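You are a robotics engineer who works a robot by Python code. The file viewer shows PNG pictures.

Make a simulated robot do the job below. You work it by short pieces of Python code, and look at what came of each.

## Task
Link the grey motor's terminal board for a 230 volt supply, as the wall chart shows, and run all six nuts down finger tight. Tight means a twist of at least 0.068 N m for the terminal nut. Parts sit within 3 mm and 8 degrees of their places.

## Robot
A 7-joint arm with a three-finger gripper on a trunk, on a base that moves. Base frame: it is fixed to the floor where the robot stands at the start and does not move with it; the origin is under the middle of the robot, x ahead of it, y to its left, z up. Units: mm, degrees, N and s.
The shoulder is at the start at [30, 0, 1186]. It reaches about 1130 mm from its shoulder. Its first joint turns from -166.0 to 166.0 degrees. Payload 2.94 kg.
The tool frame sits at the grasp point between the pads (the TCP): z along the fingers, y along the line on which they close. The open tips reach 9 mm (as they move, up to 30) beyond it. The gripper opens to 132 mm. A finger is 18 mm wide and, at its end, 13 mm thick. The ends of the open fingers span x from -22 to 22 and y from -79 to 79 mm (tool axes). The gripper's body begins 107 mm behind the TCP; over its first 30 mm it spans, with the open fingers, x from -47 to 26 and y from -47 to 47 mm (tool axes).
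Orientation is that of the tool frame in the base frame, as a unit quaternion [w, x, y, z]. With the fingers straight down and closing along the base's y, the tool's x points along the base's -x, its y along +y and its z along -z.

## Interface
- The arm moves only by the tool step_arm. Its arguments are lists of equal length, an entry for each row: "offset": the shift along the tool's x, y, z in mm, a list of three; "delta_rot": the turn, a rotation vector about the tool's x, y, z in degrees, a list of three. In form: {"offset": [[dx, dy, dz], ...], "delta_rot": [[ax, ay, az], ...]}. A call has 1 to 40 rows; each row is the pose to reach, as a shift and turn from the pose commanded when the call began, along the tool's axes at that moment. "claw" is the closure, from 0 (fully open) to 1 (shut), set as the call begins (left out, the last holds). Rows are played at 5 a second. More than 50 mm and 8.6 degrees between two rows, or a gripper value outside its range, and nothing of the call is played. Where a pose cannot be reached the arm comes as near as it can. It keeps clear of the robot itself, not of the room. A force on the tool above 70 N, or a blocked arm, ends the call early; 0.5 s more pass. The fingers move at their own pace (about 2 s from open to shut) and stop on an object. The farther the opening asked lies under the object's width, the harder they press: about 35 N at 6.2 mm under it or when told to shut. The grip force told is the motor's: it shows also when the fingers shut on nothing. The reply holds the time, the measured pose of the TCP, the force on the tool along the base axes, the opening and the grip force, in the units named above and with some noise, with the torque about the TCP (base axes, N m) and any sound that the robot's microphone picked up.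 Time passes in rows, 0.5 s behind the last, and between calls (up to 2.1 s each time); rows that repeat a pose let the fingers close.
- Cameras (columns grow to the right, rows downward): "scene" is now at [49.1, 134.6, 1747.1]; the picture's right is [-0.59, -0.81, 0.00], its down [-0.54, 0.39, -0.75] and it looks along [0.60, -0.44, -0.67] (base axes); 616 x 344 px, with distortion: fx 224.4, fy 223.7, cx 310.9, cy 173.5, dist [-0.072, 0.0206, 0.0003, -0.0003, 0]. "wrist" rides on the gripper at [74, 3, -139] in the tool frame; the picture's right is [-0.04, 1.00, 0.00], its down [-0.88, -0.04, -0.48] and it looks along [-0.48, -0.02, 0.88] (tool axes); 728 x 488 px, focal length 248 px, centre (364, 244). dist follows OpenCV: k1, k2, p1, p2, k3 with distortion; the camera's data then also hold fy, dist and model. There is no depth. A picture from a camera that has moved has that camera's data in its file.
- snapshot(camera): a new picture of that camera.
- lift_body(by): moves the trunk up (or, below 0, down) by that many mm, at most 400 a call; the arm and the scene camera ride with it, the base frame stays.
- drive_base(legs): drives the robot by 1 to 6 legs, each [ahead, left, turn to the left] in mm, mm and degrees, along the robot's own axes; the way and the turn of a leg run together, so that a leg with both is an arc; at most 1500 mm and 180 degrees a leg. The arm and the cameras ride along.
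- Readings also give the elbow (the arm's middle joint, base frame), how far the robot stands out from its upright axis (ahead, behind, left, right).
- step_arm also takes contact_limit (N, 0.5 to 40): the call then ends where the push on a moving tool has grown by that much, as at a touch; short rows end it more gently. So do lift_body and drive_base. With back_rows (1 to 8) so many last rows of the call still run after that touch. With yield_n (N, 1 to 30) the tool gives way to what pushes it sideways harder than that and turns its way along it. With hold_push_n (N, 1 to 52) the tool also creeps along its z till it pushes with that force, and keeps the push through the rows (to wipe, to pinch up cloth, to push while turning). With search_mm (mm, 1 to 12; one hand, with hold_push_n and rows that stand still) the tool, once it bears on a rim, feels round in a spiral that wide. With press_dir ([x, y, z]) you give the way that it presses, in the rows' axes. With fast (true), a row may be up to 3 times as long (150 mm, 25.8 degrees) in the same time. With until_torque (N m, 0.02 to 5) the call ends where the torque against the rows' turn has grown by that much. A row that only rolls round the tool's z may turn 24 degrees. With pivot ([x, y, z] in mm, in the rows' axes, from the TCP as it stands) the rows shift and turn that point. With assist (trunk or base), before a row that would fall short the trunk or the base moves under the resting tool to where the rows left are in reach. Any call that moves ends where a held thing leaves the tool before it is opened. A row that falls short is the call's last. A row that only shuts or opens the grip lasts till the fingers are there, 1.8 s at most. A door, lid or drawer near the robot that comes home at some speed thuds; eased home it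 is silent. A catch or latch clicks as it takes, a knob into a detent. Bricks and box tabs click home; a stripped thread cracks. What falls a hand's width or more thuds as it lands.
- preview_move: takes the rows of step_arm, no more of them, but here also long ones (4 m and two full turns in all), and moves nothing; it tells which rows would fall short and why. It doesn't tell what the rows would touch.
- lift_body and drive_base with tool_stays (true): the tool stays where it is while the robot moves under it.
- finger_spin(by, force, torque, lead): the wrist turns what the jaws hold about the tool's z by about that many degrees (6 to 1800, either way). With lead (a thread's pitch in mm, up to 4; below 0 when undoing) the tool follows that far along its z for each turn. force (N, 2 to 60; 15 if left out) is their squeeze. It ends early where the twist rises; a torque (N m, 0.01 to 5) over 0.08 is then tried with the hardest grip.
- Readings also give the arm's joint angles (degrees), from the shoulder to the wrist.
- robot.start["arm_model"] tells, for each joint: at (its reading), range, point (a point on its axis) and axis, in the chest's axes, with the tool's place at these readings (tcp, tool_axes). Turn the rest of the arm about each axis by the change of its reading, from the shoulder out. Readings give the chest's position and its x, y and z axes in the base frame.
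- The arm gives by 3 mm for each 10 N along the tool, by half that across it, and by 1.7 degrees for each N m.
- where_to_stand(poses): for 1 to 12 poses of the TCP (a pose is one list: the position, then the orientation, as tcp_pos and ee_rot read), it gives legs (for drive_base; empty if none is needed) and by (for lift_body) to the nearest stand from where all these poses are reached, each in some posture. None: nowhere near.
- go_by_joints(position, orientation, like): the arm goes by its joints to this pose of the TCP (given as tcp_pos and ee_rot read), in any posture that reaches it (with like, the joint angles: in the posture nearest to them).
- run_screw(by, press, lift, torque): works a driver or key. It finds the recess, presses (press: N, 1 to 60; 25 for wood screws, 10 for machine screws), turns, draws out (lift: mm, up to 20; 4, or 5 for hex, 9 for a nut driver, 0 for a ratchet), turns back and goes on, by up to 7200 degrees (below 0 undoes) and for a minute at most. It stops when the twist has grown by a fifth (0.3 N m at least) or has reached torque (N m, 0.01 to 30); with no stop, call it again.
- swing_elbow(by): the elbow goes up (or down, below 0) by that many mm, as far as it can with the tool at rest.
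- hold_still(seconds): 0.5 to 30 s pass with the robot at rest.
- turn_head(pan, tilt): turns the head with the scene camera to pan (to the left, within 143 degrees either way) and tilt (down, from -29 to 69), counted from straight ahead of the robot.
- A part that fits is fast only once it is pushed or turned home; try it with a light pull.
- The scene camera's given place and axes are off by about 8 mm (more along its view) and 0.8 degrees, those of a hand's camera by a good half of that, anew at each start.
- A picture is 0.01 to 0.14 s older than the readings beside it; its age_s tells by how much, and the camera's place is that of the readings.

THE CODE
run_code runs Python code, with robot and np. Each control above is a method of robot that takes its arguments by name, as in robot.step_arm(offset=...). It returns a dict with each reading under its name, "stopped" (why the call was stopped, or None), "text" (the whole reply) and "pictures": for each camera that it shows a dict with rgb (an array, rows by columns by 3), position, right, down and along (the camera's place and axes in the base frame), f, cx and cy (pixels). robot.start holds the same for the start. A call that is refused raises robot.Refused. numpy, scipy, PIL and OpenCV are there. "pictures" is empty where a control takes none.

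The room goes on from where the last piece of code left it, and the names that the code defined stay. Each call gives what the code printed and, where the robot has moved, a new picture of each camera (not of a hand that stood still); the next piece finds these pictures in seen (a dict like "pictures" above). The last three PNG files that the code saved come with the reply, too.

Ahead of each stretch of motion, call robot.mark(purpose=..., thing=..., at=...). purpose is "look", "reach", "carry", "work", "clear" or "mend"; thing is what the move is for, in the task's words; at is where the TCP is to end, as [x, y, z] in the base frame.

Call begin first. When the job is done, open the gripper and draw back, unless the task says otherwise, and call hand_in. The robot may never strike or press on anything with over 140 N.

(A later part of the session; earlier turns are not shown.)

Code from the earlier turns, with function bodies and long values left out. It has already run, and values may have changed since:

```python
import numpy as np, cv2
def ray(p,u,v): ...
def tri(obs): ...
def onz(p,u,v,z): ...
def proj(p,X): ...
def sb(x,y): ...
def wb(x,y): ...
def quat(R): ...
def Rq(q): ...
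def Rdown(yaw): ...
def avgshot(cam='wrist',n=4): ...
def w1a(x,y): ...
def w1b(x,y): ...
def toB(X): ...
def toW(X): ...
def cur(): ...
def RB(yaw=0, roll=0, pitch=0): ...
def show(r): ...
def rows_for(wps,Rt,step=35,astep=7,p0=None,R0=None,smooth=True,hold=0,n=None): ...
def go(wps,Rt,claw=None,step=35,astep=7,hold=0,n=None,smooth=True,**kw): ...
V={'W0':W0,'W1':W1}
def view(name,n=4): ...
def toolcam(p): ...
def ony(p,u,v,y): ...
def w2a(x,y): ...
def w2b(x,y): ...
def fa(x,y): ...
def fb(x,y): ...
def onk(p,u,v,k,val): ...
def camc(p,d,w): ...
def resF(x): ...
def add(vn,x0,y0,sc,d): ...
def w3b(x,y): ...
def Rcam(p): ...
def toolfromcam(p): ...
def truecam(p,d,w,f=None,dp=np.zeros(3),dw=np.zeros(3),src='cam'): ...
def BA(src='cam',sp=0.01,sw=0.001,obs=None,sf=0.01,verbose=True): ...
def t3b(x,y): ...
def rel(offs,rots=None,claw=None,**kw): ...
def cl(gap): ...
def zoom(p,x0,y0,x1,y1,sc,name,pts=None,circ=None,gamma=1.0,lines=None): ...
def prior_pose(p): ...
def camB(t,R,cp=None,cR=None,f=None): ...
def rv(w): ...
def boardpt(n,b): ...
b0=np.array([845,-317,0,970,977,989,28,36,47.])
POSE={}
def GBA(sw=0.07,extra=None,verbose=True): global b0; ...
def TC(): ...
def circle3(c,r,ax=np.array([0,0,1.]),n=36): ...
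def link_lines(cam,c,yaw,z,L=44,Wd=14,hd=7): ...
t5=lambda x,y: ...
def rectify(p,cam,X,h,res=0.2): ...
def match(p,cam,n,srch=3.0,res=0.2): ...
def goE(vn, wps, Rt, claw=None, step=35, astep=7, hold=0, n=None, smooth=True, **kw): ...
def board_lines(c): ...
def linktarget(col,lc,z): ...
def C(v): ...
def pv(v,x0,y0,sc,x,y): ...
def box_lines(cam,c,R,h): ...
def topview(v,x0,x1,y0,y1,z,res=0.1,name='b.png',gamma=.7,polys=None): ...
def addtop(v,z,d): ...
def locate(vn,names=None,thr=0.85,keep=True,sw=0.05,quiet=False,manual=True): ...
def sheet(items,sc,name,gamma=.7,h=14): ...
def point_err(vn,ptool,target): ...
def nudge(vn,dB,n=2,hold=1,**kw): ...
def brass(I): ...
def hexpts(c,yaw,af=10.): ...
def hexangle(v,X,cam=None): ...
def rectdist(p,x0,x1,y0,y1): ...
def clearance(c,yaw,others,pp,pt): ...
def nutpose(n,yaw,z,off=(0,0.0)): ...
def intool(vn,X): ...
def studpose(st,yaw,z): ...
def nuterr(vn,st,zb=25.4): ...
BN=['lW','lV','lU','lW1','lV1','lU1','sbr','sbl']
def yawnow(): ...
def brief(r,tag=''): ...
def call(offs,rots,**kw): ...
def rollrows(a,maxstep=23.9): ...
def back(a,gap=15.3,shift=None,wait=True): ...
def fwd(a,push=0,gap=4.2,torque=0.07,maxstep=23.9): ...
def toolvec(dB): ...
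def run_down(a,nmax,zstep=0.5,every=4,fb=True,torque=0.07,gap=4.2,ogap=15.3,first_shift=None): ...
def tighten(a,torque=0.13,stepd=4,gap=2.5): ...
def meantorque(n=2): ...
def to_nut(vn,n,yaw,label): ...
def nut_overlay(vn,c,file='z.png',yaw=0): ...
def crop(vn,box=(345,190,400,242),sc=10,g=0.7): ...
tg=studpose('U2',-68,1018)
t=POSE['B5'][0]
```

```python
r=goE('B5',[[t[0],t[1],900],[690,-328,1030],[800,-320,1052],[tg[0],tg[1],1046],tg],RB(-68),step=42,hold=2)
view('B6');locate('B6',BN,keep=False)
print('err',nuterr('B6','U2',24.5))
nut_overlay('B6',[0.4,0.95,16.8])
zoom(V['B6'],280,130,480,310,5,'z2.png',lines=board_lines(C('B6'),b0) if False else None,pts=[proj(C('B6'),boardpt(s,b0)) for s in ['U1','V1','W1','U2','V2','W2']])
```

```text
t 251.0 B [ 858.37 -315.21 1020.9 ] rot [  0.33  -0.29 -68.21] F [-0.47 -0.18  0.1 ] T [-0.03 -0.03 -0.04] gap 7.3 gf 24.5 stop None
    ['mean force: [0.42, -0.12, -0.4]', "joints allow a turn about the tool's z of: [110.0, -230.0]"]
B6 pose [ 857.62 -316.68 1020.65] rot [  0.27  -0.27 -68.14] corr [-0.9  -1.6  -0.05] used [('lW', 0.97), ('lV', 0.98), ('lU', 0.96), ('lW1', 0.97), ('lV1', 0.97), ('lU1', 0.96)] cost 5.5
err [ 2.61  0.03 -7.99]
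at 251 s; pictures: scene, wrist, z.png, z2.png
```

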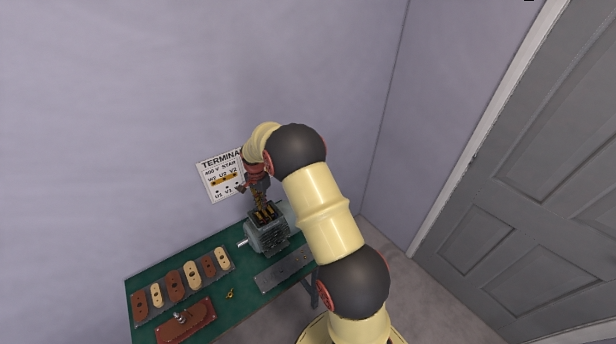

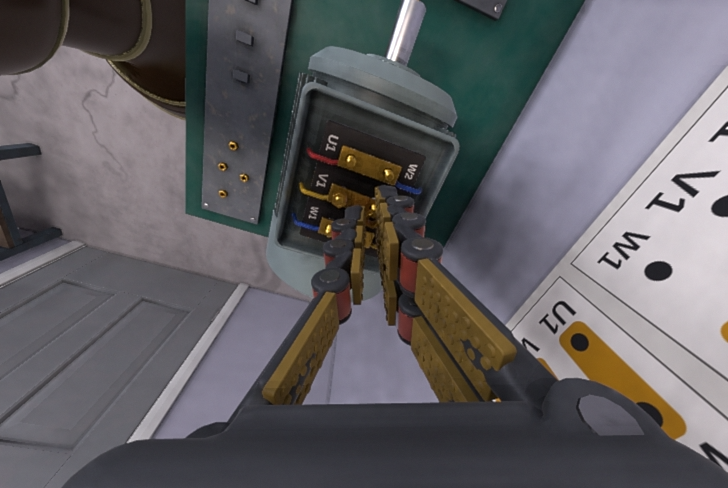

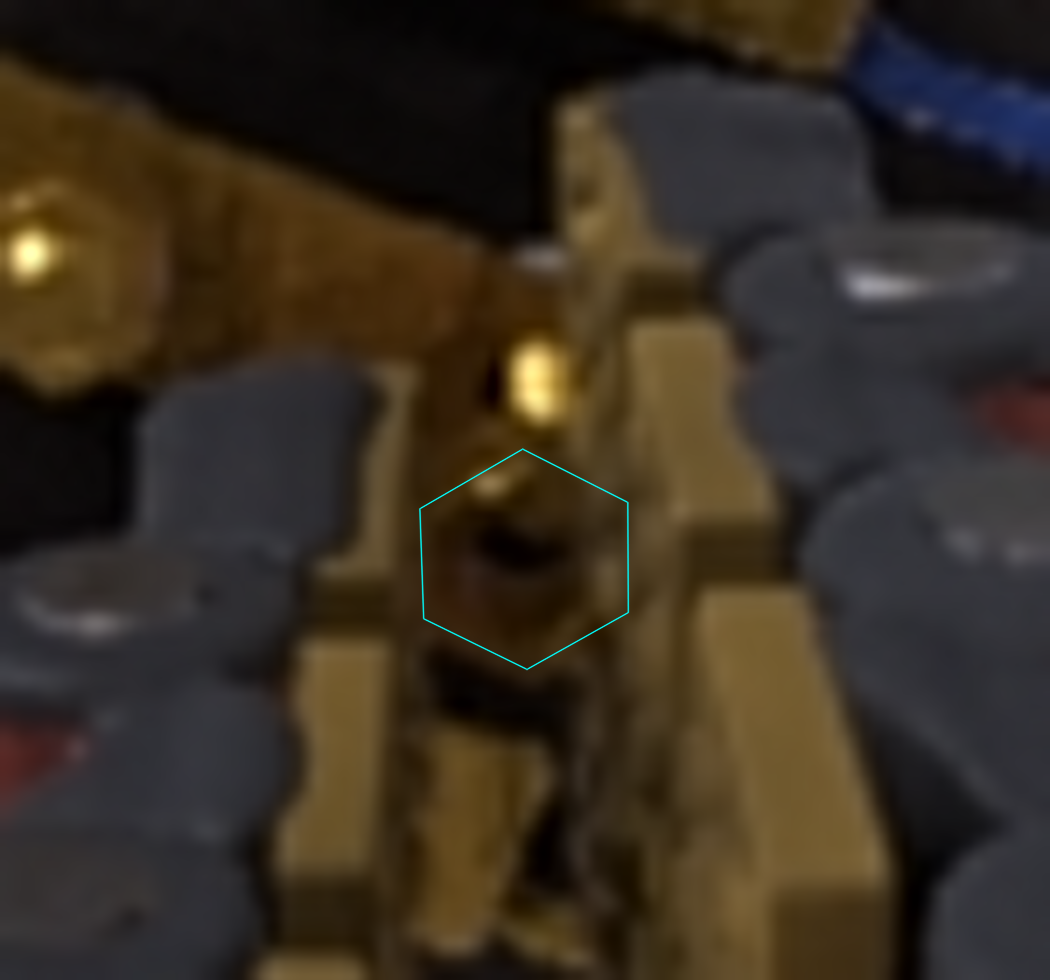

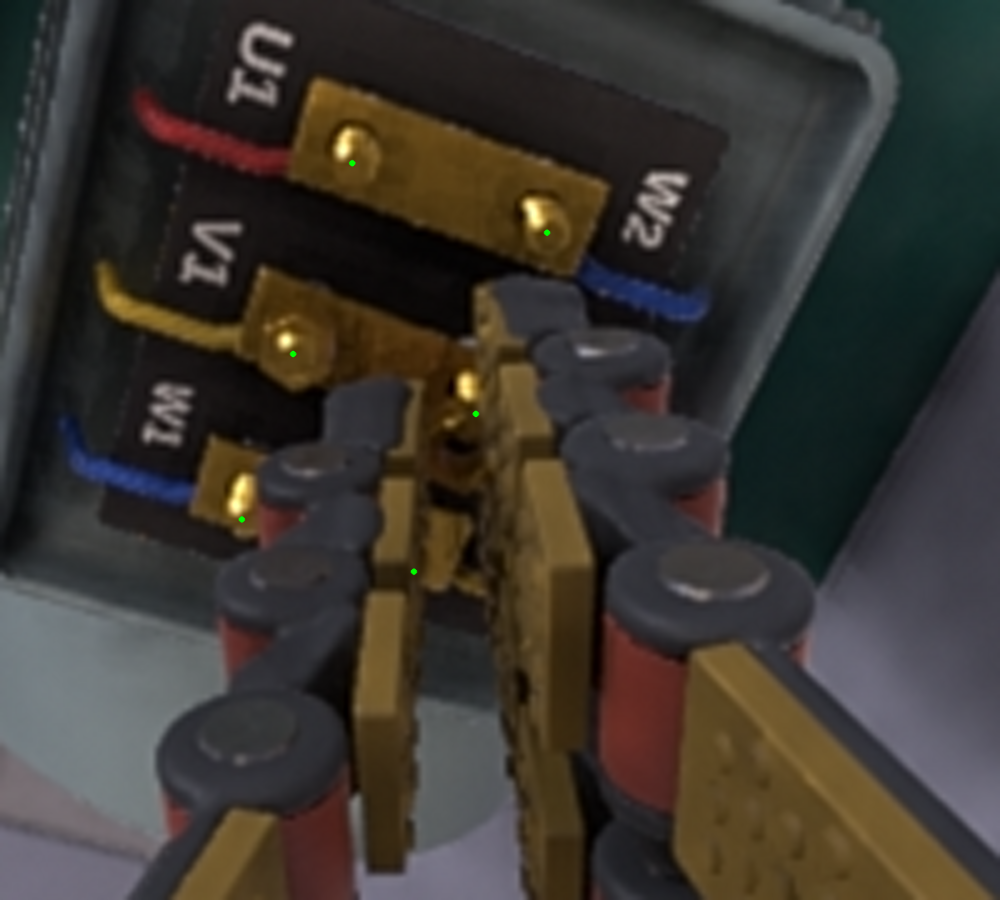

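```python
r=nudge('B6',[2.4,0.0,-6.0],n=2,hold=2)
view('B7');locate('B7',BN,keep=False)
print('err',nuterr('B7','U2',24.5))
def board_overlay(vn,file='z2.png',box=(300,150,460,290),sc=6):
    zoom(V[vn],*box,sc,file,pts=[proj(C(vn),boardpt(s,b0)) for s in ['U1','V1','W1','U2','V2','W2']])
board_overlay('B7')
```

```text
t 251.8 B [ 860.25 -314.81 1016.1 ] rot [  0.45  -0.31 -68.1 ] F [-0.   -0.73  0.  ] T [-0.02  0.01 -0.03] gap 7.3 gf 24.1 stop None
    ['mean force: [-0.11, 0.12, -0.39]', "joints allow a turn about the tool's z of: [110.0, -230.0]"]
B7 pose [ 860.62 -315.92 1014.44] rot [  0.36  -0.28 -68.06] corr [-0.43 -1.42 -0.29] used [('lW', 0.97), ('lV', 0.98), ('lU', 0.97), ('lW1', 0.97), ('lV1', 0.98), ('lU1', 0.96)] cost 4.5
err [-0.42 -0.77 -1.78]
at 252 s; pictures: scene, wrist, z2.png
```

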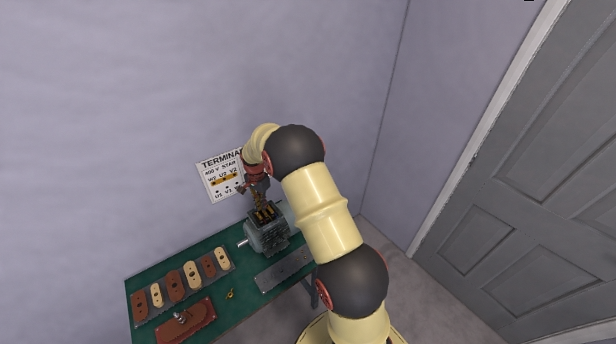

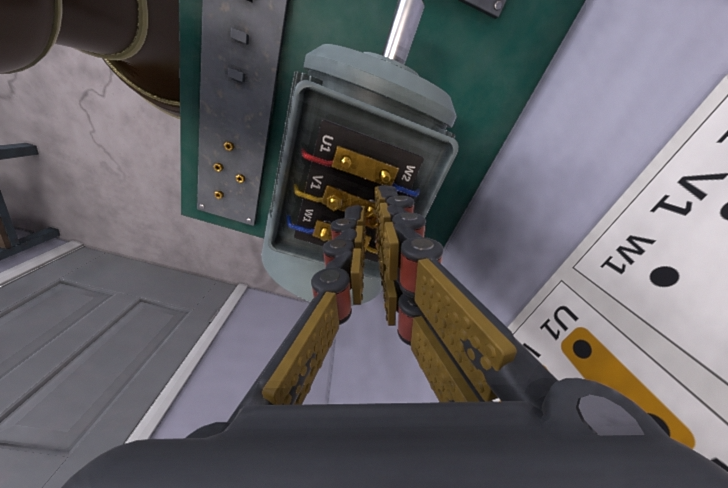

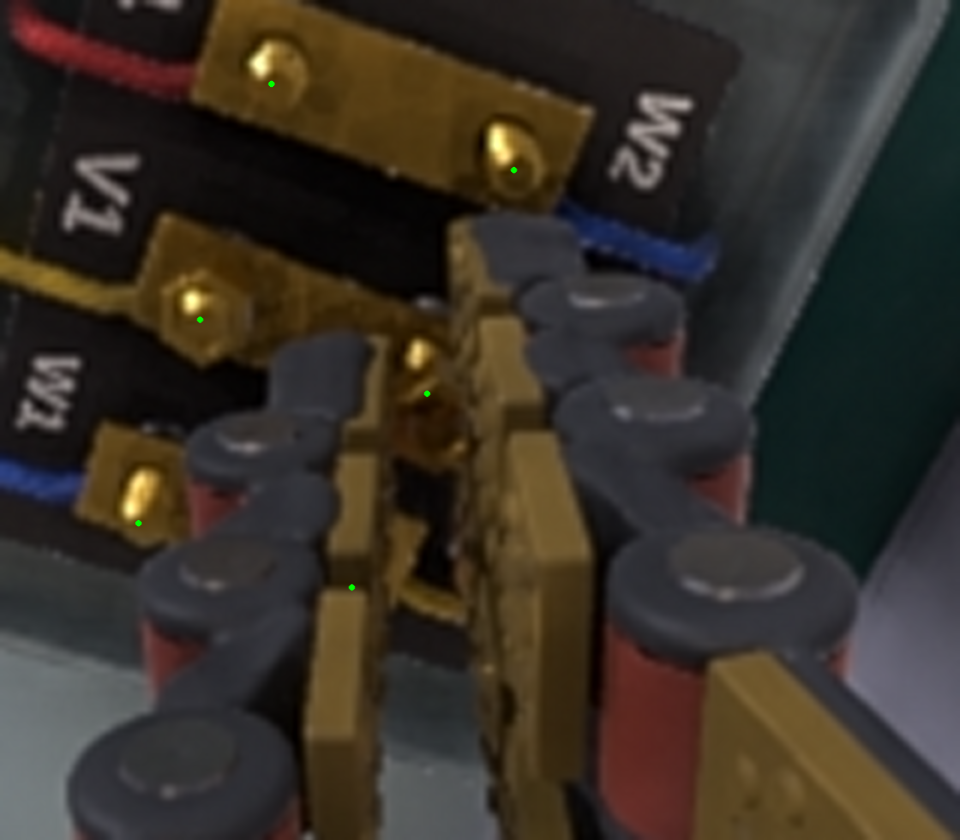

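```python
R=POSE['B7'][1]
offs=[R.T@np.array([-0.2,-0.6,-z]) for z in (1.5,3,4.5,6,7.5,8.5)]
r=rel(offs,contact_limit=2.5)
view('B8');locate('B8',BN,keep=False)
print('err',nuterr('B8','U2',24.5))
board_overlay('B8')
```

```text
t 253.4 B [ 859.81 -316.35 1008.8 ] rot [  0.45  -0.31 -68.1 ] F [ 0.89 -0.15 -0.6 ] T [-0.01 -0.01  0.  ] gap 7.3 gf 24.2 stop stopped in row 5: the force on the tool changed by as much as was asked; the commanded pose now lies on the row's line, as far along as the tool got
    ["joints allow a turn about the tool's z of: [110.0, -230.0]", "stopped in row 5: the force on the tool changed by as much as was asked; the commanded pose now lies on the row's line, as far along as the tool got"]
B8 pose [ 860.36 -317.51 1008.57] rot [  0.36  -0.28 -68.12] corr [-0.16 -1.08  0.39] used [('lW', 0.97), ('lV', 0.98), ('lU', 0.95), ('lW1', 0.97), ('lV1', 0.98), ('lU1', 0.96)] cost 3.3
err [-0.16  0.83  4.1 ]
at 253 s; pictures: scene, wrist, z2.png
```

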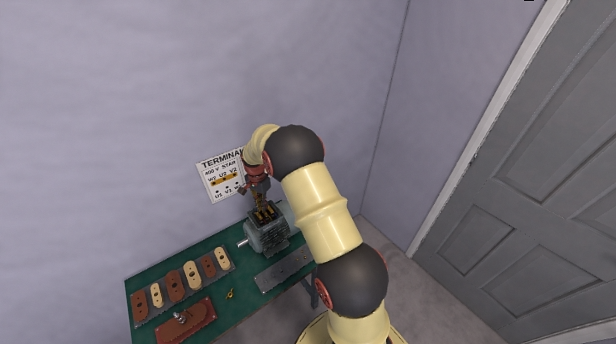

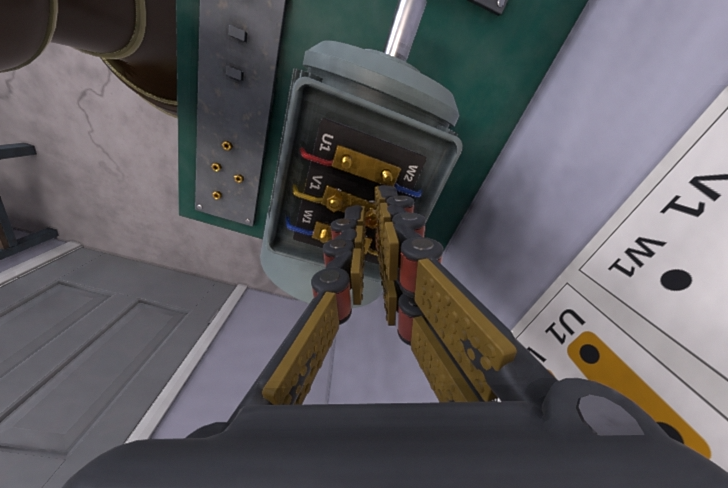

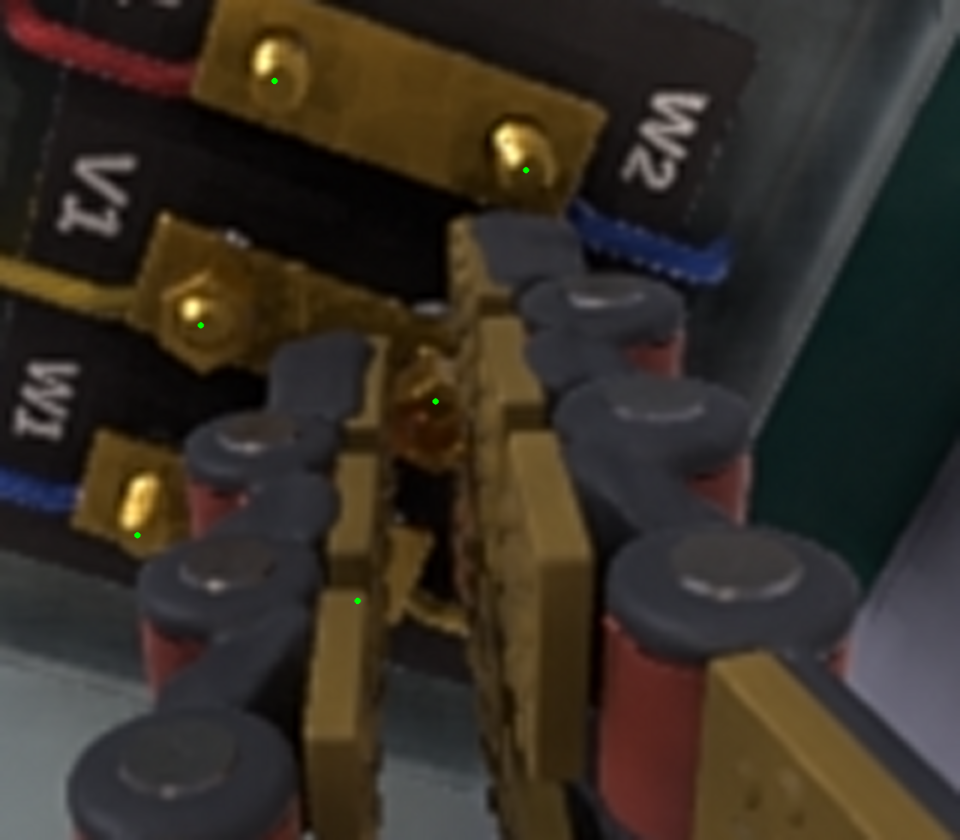

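```python
r=rel([[0,0,0]]*6,hold_push_n=3)
view('B9');locate('B9',BN,keep=False)
print('err',nuterr('B9','U2',24.5))
nut_overlay('B9',[0.4,0.95,16.5])
```

```text
t 254.7 B [ 860.55 -316.67 1006.3 ] rot [  0.59  -0.21 -68.1 ] F [-1.15  3.24  3.7 ] T [0.11 0.02 0.  ] gap 7.3 gf 24.4 stop None
    ['mean force: [-1.59, 2.65, 1.52]', "joints allow a turn about the tool's z of: [110.0, -230.0]"]
B9 pose [ 860.5  -316.95 1005.74] rot [  0.47  -0.21 -68.11] corr [-0.51 -0.52  0.29] used [('lW', 0.97), ('lV', 0.98), ('lU', 0.96), ('lW1', 0.97), ('lV1', 0.98), ('lU1', 0.97)] cost 2.6
err [-0.3   0.21  6.92]
at 255 s; pictures: scene, wrist, z.png
```

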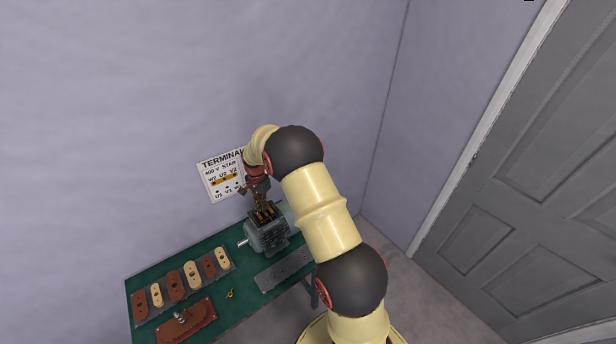

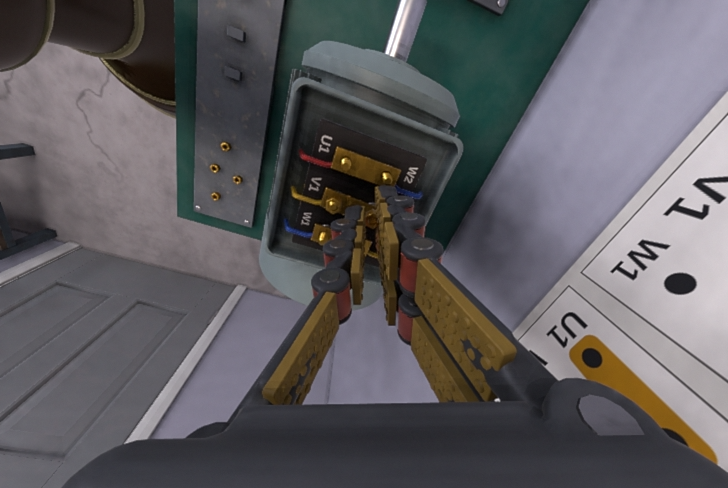

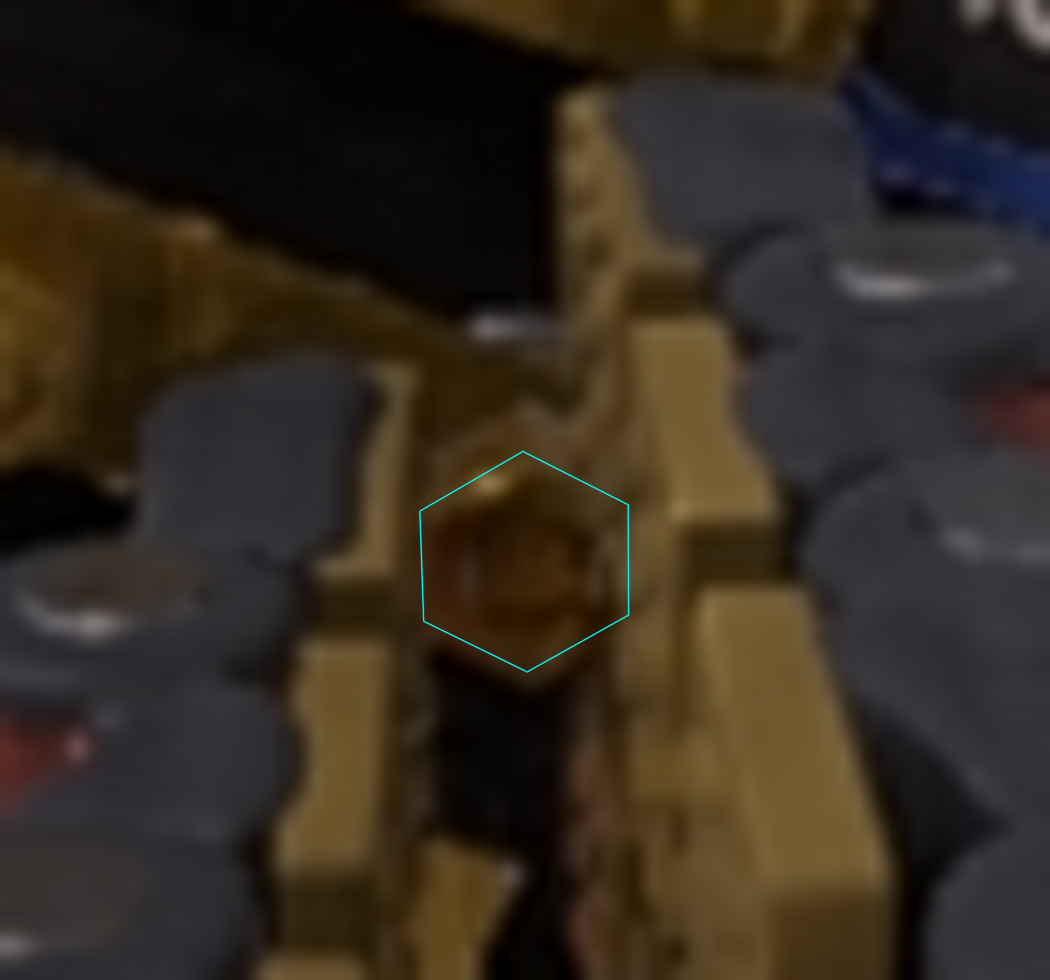

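```python
robot.mark(purpose="work",thing="second nut on stud U2",at=toW([860.4,-316.6,1004]).tolist())
sh=toolvec([-0.1,0.4,0])+np.array([0,0,0.3])
r=call([sh]*3,[[0,0,8],[0,0,26],[0,0,44]],until_torque=0.07);brief(r,'fwd ')
r=back(44,gap=12.6,shift=[0,0,-0.9]);brief(r,'back')
view('B10');locate('B10',BN,keep=False)
print('err',nuterr('B10','U2',24.5))
nut_overlay('B10',[0.4,0.95,17])
```

```text
fwd  t 255.8 [ 859.93 -315.55 1005.2 ] yaw -112.2 F [0.18 4.63 3.5 ] Tz 0.03 gap 7.3 gf 23.7  []
back t 258.3 [ 861.52 -317.99 1005.  ] yaw -67.8 F [-0.01  0.32 -0.5 ] Tz 0.03 gap 13.3 gf 0.0  []
B10 pose [ 860.63 -318.72 1004.44] rot [  0.11  -0.24 -67.87] corr [-1.29 -0.83  0.24] used [('lW', 0.97), ('lV', 0.97), ('lU', 0.96), ('lW1', 0.97), ('lV1', 0.98), ('lU1', 0.96)] cost 4.7
err [-0.36  2.11  8.23]
at 258 s; pictures: scene, wrist, z.png
```

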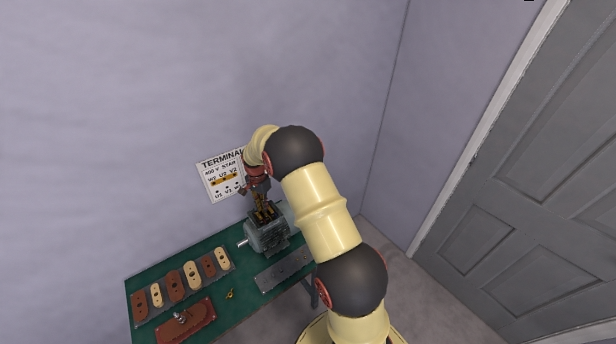

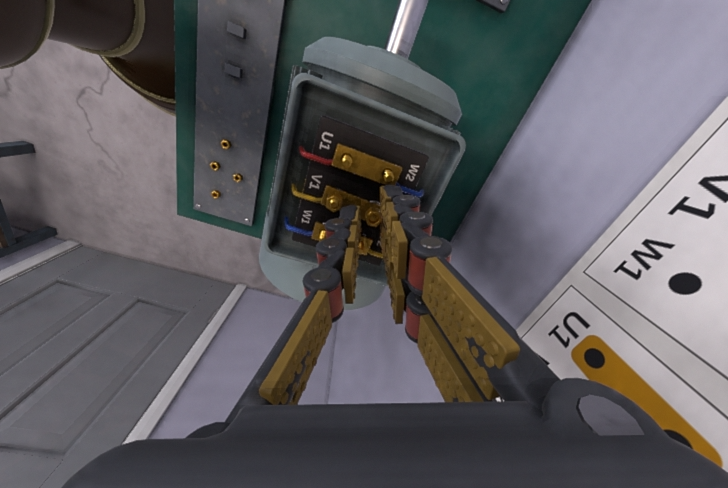

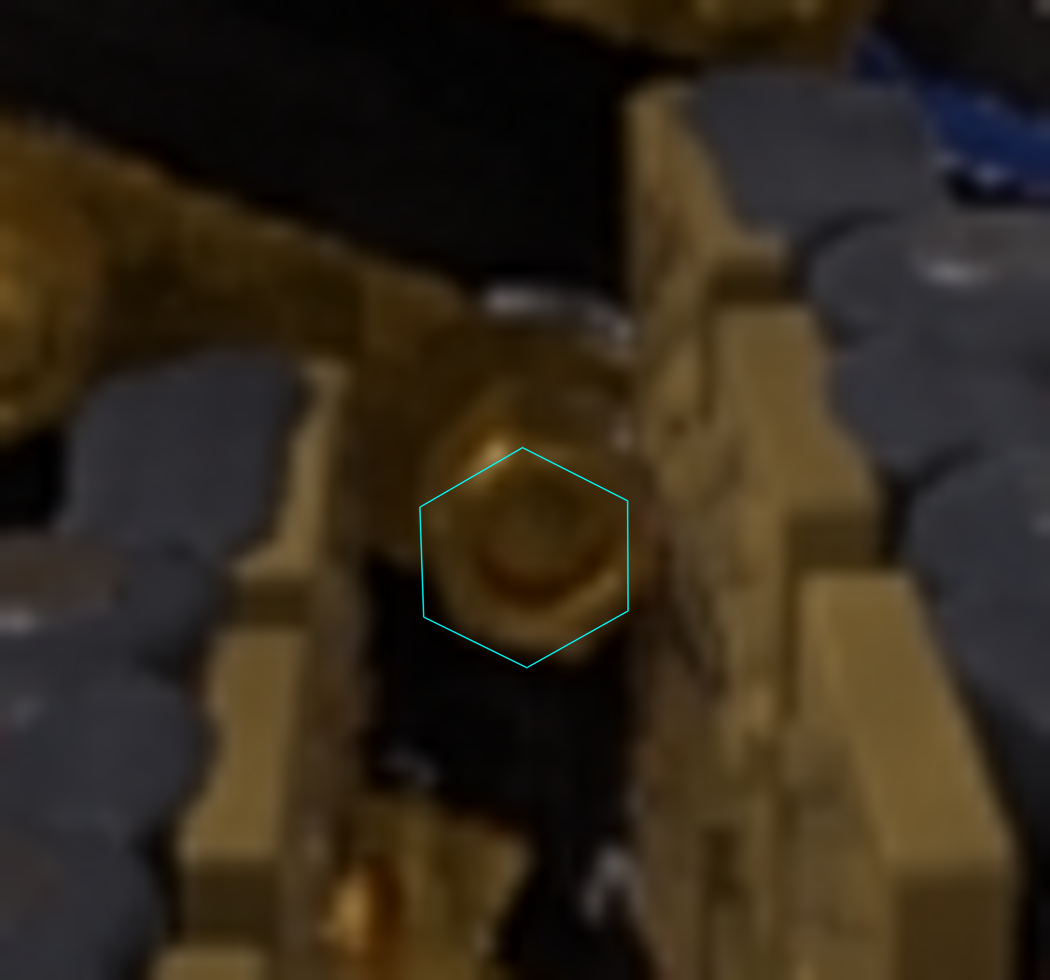

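```python
d=toolvec([-0.2,1.4,1.2])
r=call([d],[[0,0,0]]);brief(r,'shift')
for i in range(3):
    r=fwd(44,push=0.8,gap=4.4);brief(r,'fwd ')
    if r['stopped']: break
    r=back(44,gap=12.6,shift=[0,0,-0.7]);brief(r,'back')
view('B11');locate('B11',BN,keep=False)
print('err',nuterr('B11','U2',24.5))
def stud_overlay(vn,st,ztop,yaw=0,file='z.png'):
    c=boardpt(st,b0).copy();c[2]=ztop
    zoom(V[vn],335,180,410,250,14,file,lines=[np.array([proj(C(vn),q) for q in hexpts(c,yaw)])],gamma=0.75)
stud_overlay('B11','U2',989.4,-68-44)
```

```text
shift t 258.9 [ 861.26 -317.08 1006.6 ] yaw -68.1 F [-0.58 -0.56 -0.4 ] Tz 0.03 gap 13.3 gf 0.1  []
fwd  t 260.8 [ 860.81 -315.39 1005.7 ] yaw -112.3 F [ 2.14  1.67 -0.1 ] Tz -0.02 gap 9.3 gf 17.3  []
back t 262.3 [ 859.45 -316.14 1005.6 ] yaw -68.0 F [0.19 0.67 1.2 ] Tz 0.00 gap 13.3 gf 0.1  []
fwd  t 264.2 [ 860.39 -315.06 1007.1 ] yaw -112.5 F [0.99 2.73 0.7 ] Tz 0.00 gap 9.3 gf 22.8  []
back t 265.7 [ 860.63 -317.11 1006.4 ] yaw -68.0 F [ 0.77 -0.22  0.4 ] Tz 0.03 gap 13.0 gf 0.0  []
fwd  t 267.4 [ 860.87 -315.2  1005.2 ] yaw -112.3 F [1.57 2.57 0.6 ] Tz 0.01 gap 7.1 gf 25.6  []
back t 269.1 [ 859.53 -316.58 1006.  ] yaw -67.8 F [-0.71  0.41 -0.2 ] Tz 0.01 gap 13.9 gf 0.0  []
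B11 pose [ 860.79 -316.44 1005.23] rot [  0.25  -0.12 -67.84] corr [ 0.54 -0.39 -0.36] used [('lW', 0.97), ('lV', 0.98), ('lU', 0.95), ('lW1', 0.97), ('lV1', 0.98), ('lU1', 0.96)] cost 2.9
err [-0.51 -0.24  7.44]
at 269 s; pictures: scene, wrist, z.png
```

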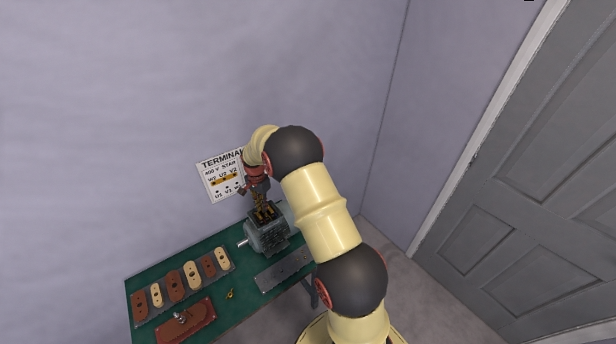

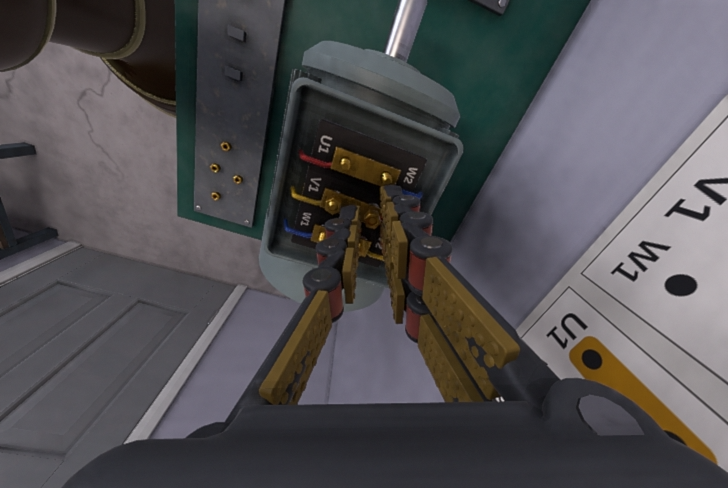

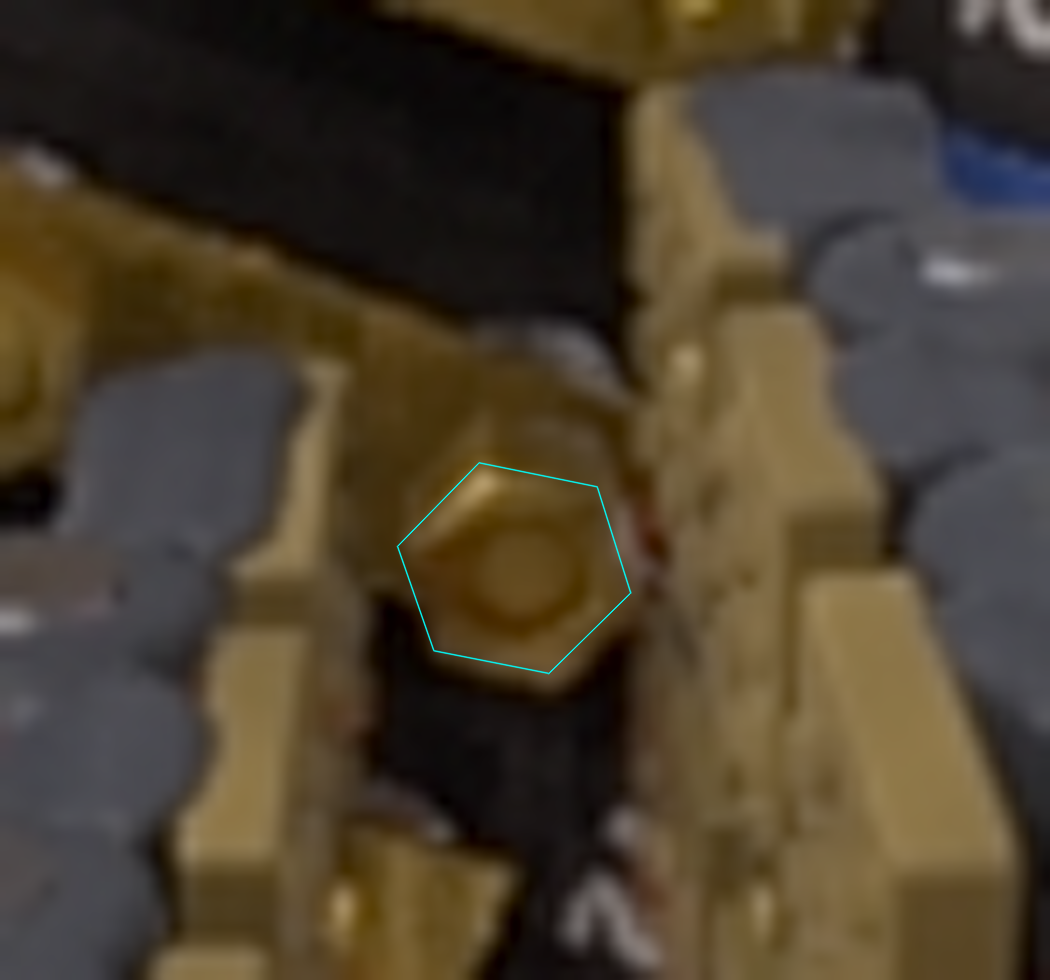

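```python
for i in range(4):
    r=fwd(45,push=0.8,gap=4.4);brief(r,'fwd ')
    if r['stopped']: break
    r=back(45,gap=12.6,shift=[0,0,-0.7]);brief(r,'back')
else:
    print(run_down(45,8,zstep=0.3,every=4,gap=4.4,ogap=12.6))
view('B12');locate('B12',BN,keep=False)
print('err',nuterr('B12','U2',24.5))
stud_overlay('B12','U2',988.2,-68-45)
```

```text
fwd  t 271.2 [ 859.85 -315.84 1005.1 ] yaw -113.3 F [-2.17  0.41  0.1 ] Tz 0.03 gap 7.4 gf 20.2  []
back t 273.1 [ 861.32 -316.16 1006.  ] yaw -67.8 F [ 0.33  0.43 -0.3 ] Tz 0.00 gap 12.7 gf 0.0  []
fwd  t 274.9 [ 860.78 -316.21 1006.8 ] yaw -113.2 F [0.88 0.16 1.6 ] Tz 0.02 gap 9.3 gf 19.5  []
back t 276.6 [ 859.16 -316.79 1005.7 ] yaw -68.0 F [ 0.38 -0.11  0.  ] Tz 0.00 gap 13.2 gf 0.1  []
fwd  t 278.5 [ 860.52 -315.31 1006.6 ] yaw -113.1 F [2.03 1.29 2.8 ] Tz 0.01 gap 9.4 gf 23.9  []
back t 280.4 [ 860.22 -317.09 1006.2 ] yaw -68.1 F [0.06 0.19 0.1 ] Tz 0.01 gap 13.2 gf 0.0  []
fwd  t 282.2 [ 861.68 -314.91 1004.5 ] yaw -113.2 F [2.61 2.58 0.8 ] Tz 0.02 gap 7.1 gf 24.5  []
back t 283.9 [ 861.25 -315.31 1007.4 ] yaw -67.8 F [-0.99  0.18  0.1 ] Tz 0.01 gap 13.6 gf 0.0  []
fwd  t 285.4 [ 860.58 -315.84 1005.2 ] yaw -113.5 F [ 0.81  4.66 -0.8 ] Tz -0.01 gap 7.6 gf 20.3  []
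back t 287.0 [ 860.54 -316.35 1006.7 ] yaw -68.0 F [-0.29 -0.65  0.1 ] Tz 0.02 gap 12.6 gf 0.1  []
fwd  t 288.7 [ 860.74 -315.99 1006.8 ] yaw -113.4 F [-1.25  1.81  0.3 ] Tz 0.00 gap 7.4 gf 15.2  []
back t 290.0 [ 860.88 -316.24 1005.3 ] yaw -68.1 F [-0.74  0.32 -0.4 ] Tz -0.01 gap 13.1 gf 0.1  []
fwd  t 291.4 [ 861.25 -314.58 1006.3 ] yaw -113.1 F [-0.35  3.85  0.6 ] Tz -0.01 gap 7.9 gf 18.4  []
back t 292.9 [ 860.96 -317.41 1006.2 ] yaw -68.0 F [-1.33  0.8   0.7 ] Tz -0.02 gap 13.3 gf 0.1  []
fwd  t 294.4 [ 860.68 -315.14 1004.5 ] yaw -113.5 F [0.41 2.9  0.7 ] Tz 0.00 gap 9.2 gf 23.4  []
back t 295.9 [ 860.14 -317.38 1005.9 ] yaw -67.8 F [-0.25 -0.14 -0.5 ] Tz -0.01 gap 13.3 gf 0.1  []
fwd  t 297.4 [ 860.92 -315.73 1006.  ] yaw -113.5 F [0.4  2.49 0.2 ] Tz 0.01 gap 7.1 gf 22.7  []
back t 298.9 [ 861.47 -316.72 1005.3 ] yaw -68.1 F [0.37 0.21 0.2 ] Tz 0.01 gap 13.5 gf 0.1  []
fwd  t 300.6 [ 860.07 -315.8  1004.2 ] yaw -113.1 F [2.78 1.7  0.5 ] Tz 0.01 gap 8.0 gf 20.9  []
back t 302.9 [ 859.21 -316.28 1005.1 ] yaw -67.7 F [0.15 0.16 0.1 ] Tz 0.05 gap 12.8 gf 0.0  []
fwd  t 304.3 [ 860.22 -315.64 1005.6 ] yaw -113.4 F [-0.99  1.64  0.1 ] Tz 0.01 gap 7.4 gf 14.7  []
back t 305.9 [ 861.43 -315.78 1006.1 ] yaw -68.0 F [-0.01  1.04  0.3 ] Tz 0.02 gap 13.2 gf 0.1  []
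fwd  t 308.1 [ 860.65 -315.24 1003.8 ] yaw -113.1 F [ 2.31  0.79 -1.1 ] Tz 0.03 gap 7.6 gf 24.1  []
back t 310.6 [ 859.62 -315.57 1005.  ] yaw -68.2 F [-0.22 -0.04  0.3 ] Tz 0.00 gap 13.3 gf 0.1  []
more
B12 pose [ 860.52 -316.17 1004.7 ] rot [  0.23   0.02 -68.16] corr [ 0.38 -1.13  0.62] used [('lW', 0.97), ('lV', 0.98), ('lU', 0.96), ('lW1', 0.97), ('lV1', 0.98), ('lU1', 0.95)] cost 4.2
err [-0.19 -0.54  7.97]
at 311 s; pictures: scene, wrist, z.png
```

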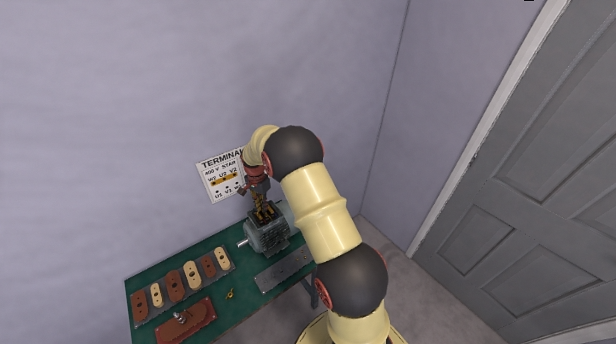

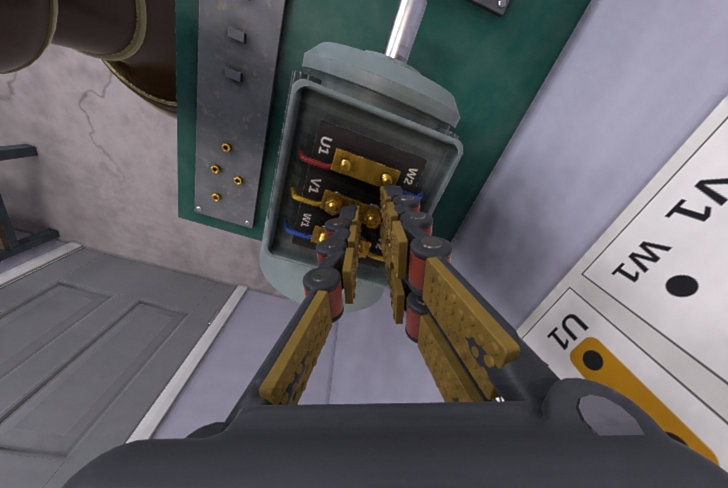

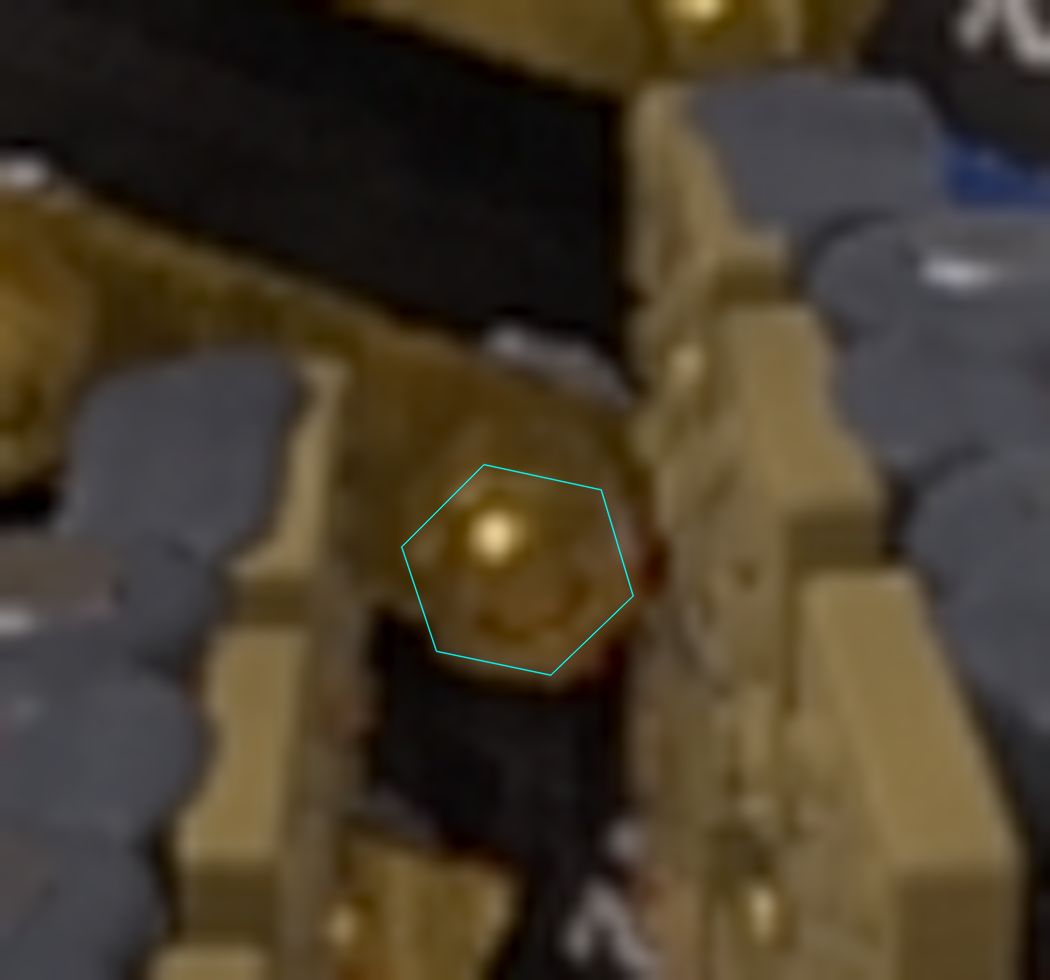

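```python
print(run_down(45,18,zstep=0.25,every=4,gap=4.4,ogap=12.6))
view('B13');locate('B13',BN,keep=False)
print('err',nuterr('B13','U2',24.5))
stud_overlay('B13','U2',986.2,yawnow())
```

```text
fwd  t 312.2 [ 860.28 -315.44 1005.2 ] yaw -113.1 F [0.81 0.29 0.2 ] Tz -0.01 gap 7.9 gf 19.2  []
back t 313.7 [ 859.7  -317.46 1005.1 ] yaw -68.0 F [ 0.8  -0.85 -0.3 ] Tz 0.01 gap 12.9 gf 0.1  []
fwd  t 315.6 [ 859.89 -314.61 1003.6 ] yaw -113.1 F [2.63 2.26 0.  ] Tz -0.02 gap 8.5 gf 16.8  []
back t 317.2 [ 859.33 -316.94 1004.2 ] yaw -67.7 F [-0.01 -0.41  0.1 ] Tz -0.02 gap 13.6 gf 0.1  []
fwd  t 319.3 [ 861.07 -314.84 1005.2 ] yaw -113.5 F [1.73 0.96 0.3 ] Tz -0.03 gap 9.1 gf 20.5  []
back t 320.9 [ 860.48 -317.27 1004.1 ] yaw -68.1 F [-0.14  0.25 -0.1 ] Tz 0.04 gap 13.3 gf 0.2  []
fwd  t 322.7 [ 861.36 -315.65 1006.  ] yaw -113.3 F [-0.53  2.86 -0.5 ] Tz 0.03 gap 7.3 gf 21.8  []
back t 324.4 [ 859.88 -316.47 1006.  ] yaw -68.0 F [ 0.62 -0.39 -0.5 ] Tz -0.01 gap 13.6 gf 0.0  []
fwd  t 325.9 [ 861.42 -315.46 1005.6 ] yaw -113.4 F [0.74 2.6  1.3 ] Tz 0.02 gap 7.7 gf 18.0  []
back t 327.4 [ 860.73 -316.41 1005.1 ] yaw -67.7 F [-0.29  0.08  1.3 ] Tz 0.02 gap 12.8 gf 0.1  []
fwd  t 329.1 [ 860.26 -315.13 1005.2 ] yaw -113.4 F [ 2.08  1.8  -0.5 ] Tz 0.03 gap 7.4 gf 19.7  []
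back t 330.5 [ 860.95 -317.09 1005.4 ] yaw -68.0 F [ 0.07 -0.12 -0.2 ] Tz 0.00 gap 12.8 gf 0.0  []
fwd  t 332.4 [ 860.17 -315.1  1004.5 ] yaw -113.1 F [ 2.24  0.19 -0.6 ] Tz 0.02 gap 7.8 gf 16.7  []
back t 333.9 [ 861.5 -315.9 1005.6] yaw -67.7 F [ 0.7 -0.1  0.4] Tz 0.05 gap 12.8 gf 0.0  []
fwd  t 335.8 [ 860.04 -315.17 1005.  ] yaw -113.1 F [ 0.52  0.37 -0.4 ] Tz -0.02 gap 7.7 gf 19.4  []
back t 337.5 [ 860.22 -315.64 1004.7 ] yaw -68.0 F [0.52 0.37 0.  ] Tz -0.02 gap 12.8 gf 0.0  []
fwd  t 339.0 [ 859.98 -315.05 1004.7 ] yaw -113.5 F [ 1.09  1.98 -0.2 ] Tz 0.02 gap 7.5 gf 16.5  []
back t 340.5 [ 859.76 -315.09 1004.9 ] yaw -68.0 F [0.11 0.38 0.  ] Tz -0.02 gap 12.6 gf 0.1  []
fwd  t 342.4 [ 860.04 -315.17 1004.5 ] yaw -113.2 F [-0.82  2.94 -0.5 ] Tz 0.00 gap 7.5 gf 15.0  []
back t 343.9 [ 859.75 -316.54 1005.3 ] yaw -68.1 F [ 1.06 -1.03  0.5 ] Tz 0.02 gap 13.0 gf 0.1  []
fwd  t 345.7 [ 859.95 -316.6  1004.2 ] yaw -113.5 F [3.02 1.84 1.2 ] Tz -0.01 gap 7.7 gf 16.9  []
back t 347.3 [ 860.1  -315.71 1006.1 ] yaw -67.8 F [ 0.34  0.84 -0.5 ] Tz 0.01 gap 12.8 gf 0.1  []
fwd  t 349.0 [ 860.47 -314.77 1005.8 ] yaw -113.2 F [2.9  1.77 0.7 ] Tz 0.07 gap 7.9 gf 18.6  []
back t 350.5 [ 859.93 -316.28 1005.1 ] yaw -68.0 F [ 0.8  -0.12  0.2 ] Tz 0.00 gap 13.5 gf 0.1  []
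fwd  t 352.1 [ 860.3  -316.08 1005.  ] yaw -71.4 F [ 1.94 -0.87  0.3 ] Tz 0.04 gap 8.2 gf 22.3 stopped in row 2: the torque grew by the amount asked; the commanded pose is now the measured one []
stop
B13 pose [ 860.33 -316.48 1004.67] rot [  0.08  -0.54 -71.4 ] corr [-0.3  -0.84 -0.02] used [('lW', 0.97), ('lV', 0.98), ('lU', 0.95), ('lW1', 0.98), ('lV1', 0.98), ('lU1', 0.95)] cost 2.7
err [-0.18 -0.01  7.99]
at 352 s; pictures: scene, wrist, z.png
```

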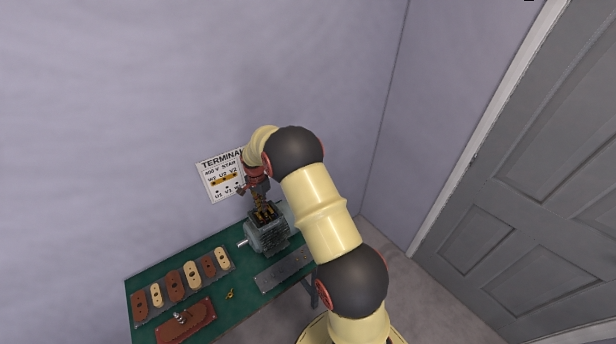

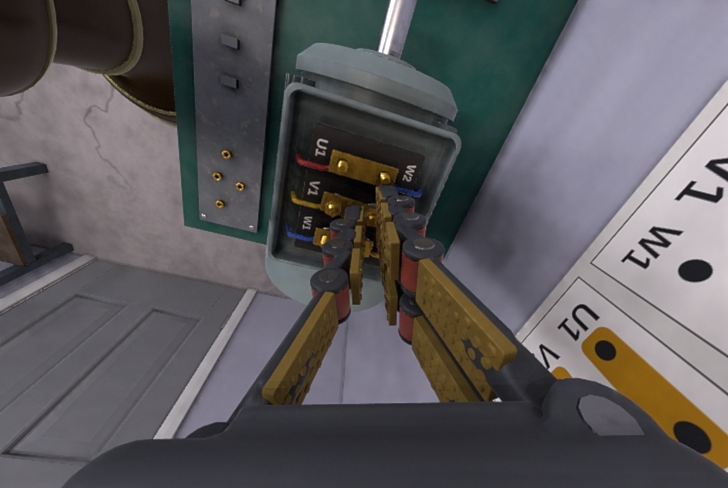

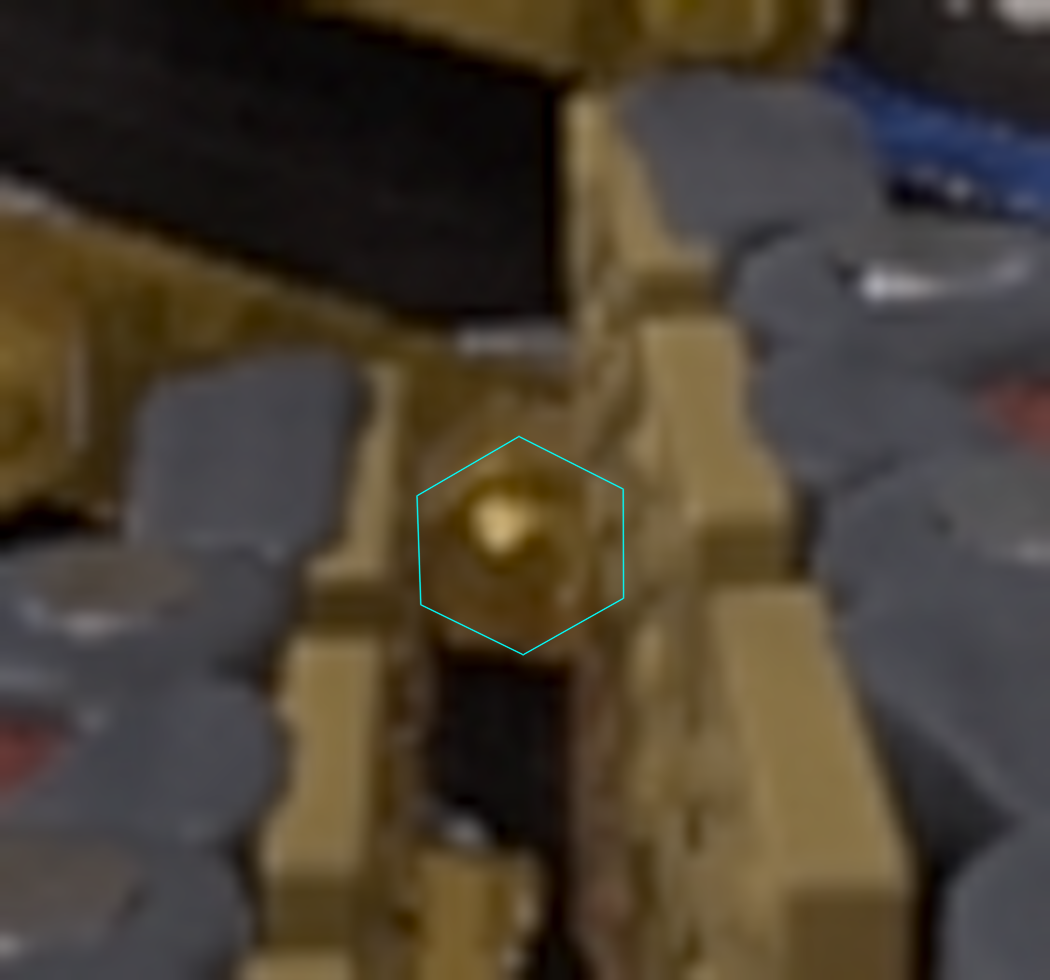

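```python
r=tighten(41,torque=0.15,stepd=7,gap=1.0)
print(r['text'])
```

```text
tight t 355.3 [ 860.36 -315.16 1005.5 ] yaw -112.3 F [3.09 1.71 0.1 ] Tz 0.11 gap 8.2 gf 21.3  []
time_s: 355.3
tcp_pos: [913.9, -65.8, 1005.5]
ee_rot: [0.004, 0.745, 0.667, 0.003]
wrist_force: [2.5, 2.5, 0.1]
wrist_torque: [0.07, -0.06, 0.11]
finger_gap: 8.2
grasp_force: 21.3
joint angles: [6.7, 21.4, 28.5, 79.4, -0.1, 49.8, 106.0]
elbow: [562.4, -126.8, 1505.1]
joints allow a turn about the tool's z of: [60.0, -270.0]
trunk travel left (down, up): [-250.0, 290.0]
robot x, y, heading: [253.5, -180.4, 16.3]
stands out: [714.0, 295.0, 270.0, 270.0]
chest position: [265.2, -177.8, 1186.2]
chest axes: [[0.96, 0.28, -0.006], [-0.28, 0.96, -0.0006], [0.0056, 0.0023, 1.0]]
head pan, tilt: [-36.3, 41.6]
at 355 s; pictures: scene, wrist
```

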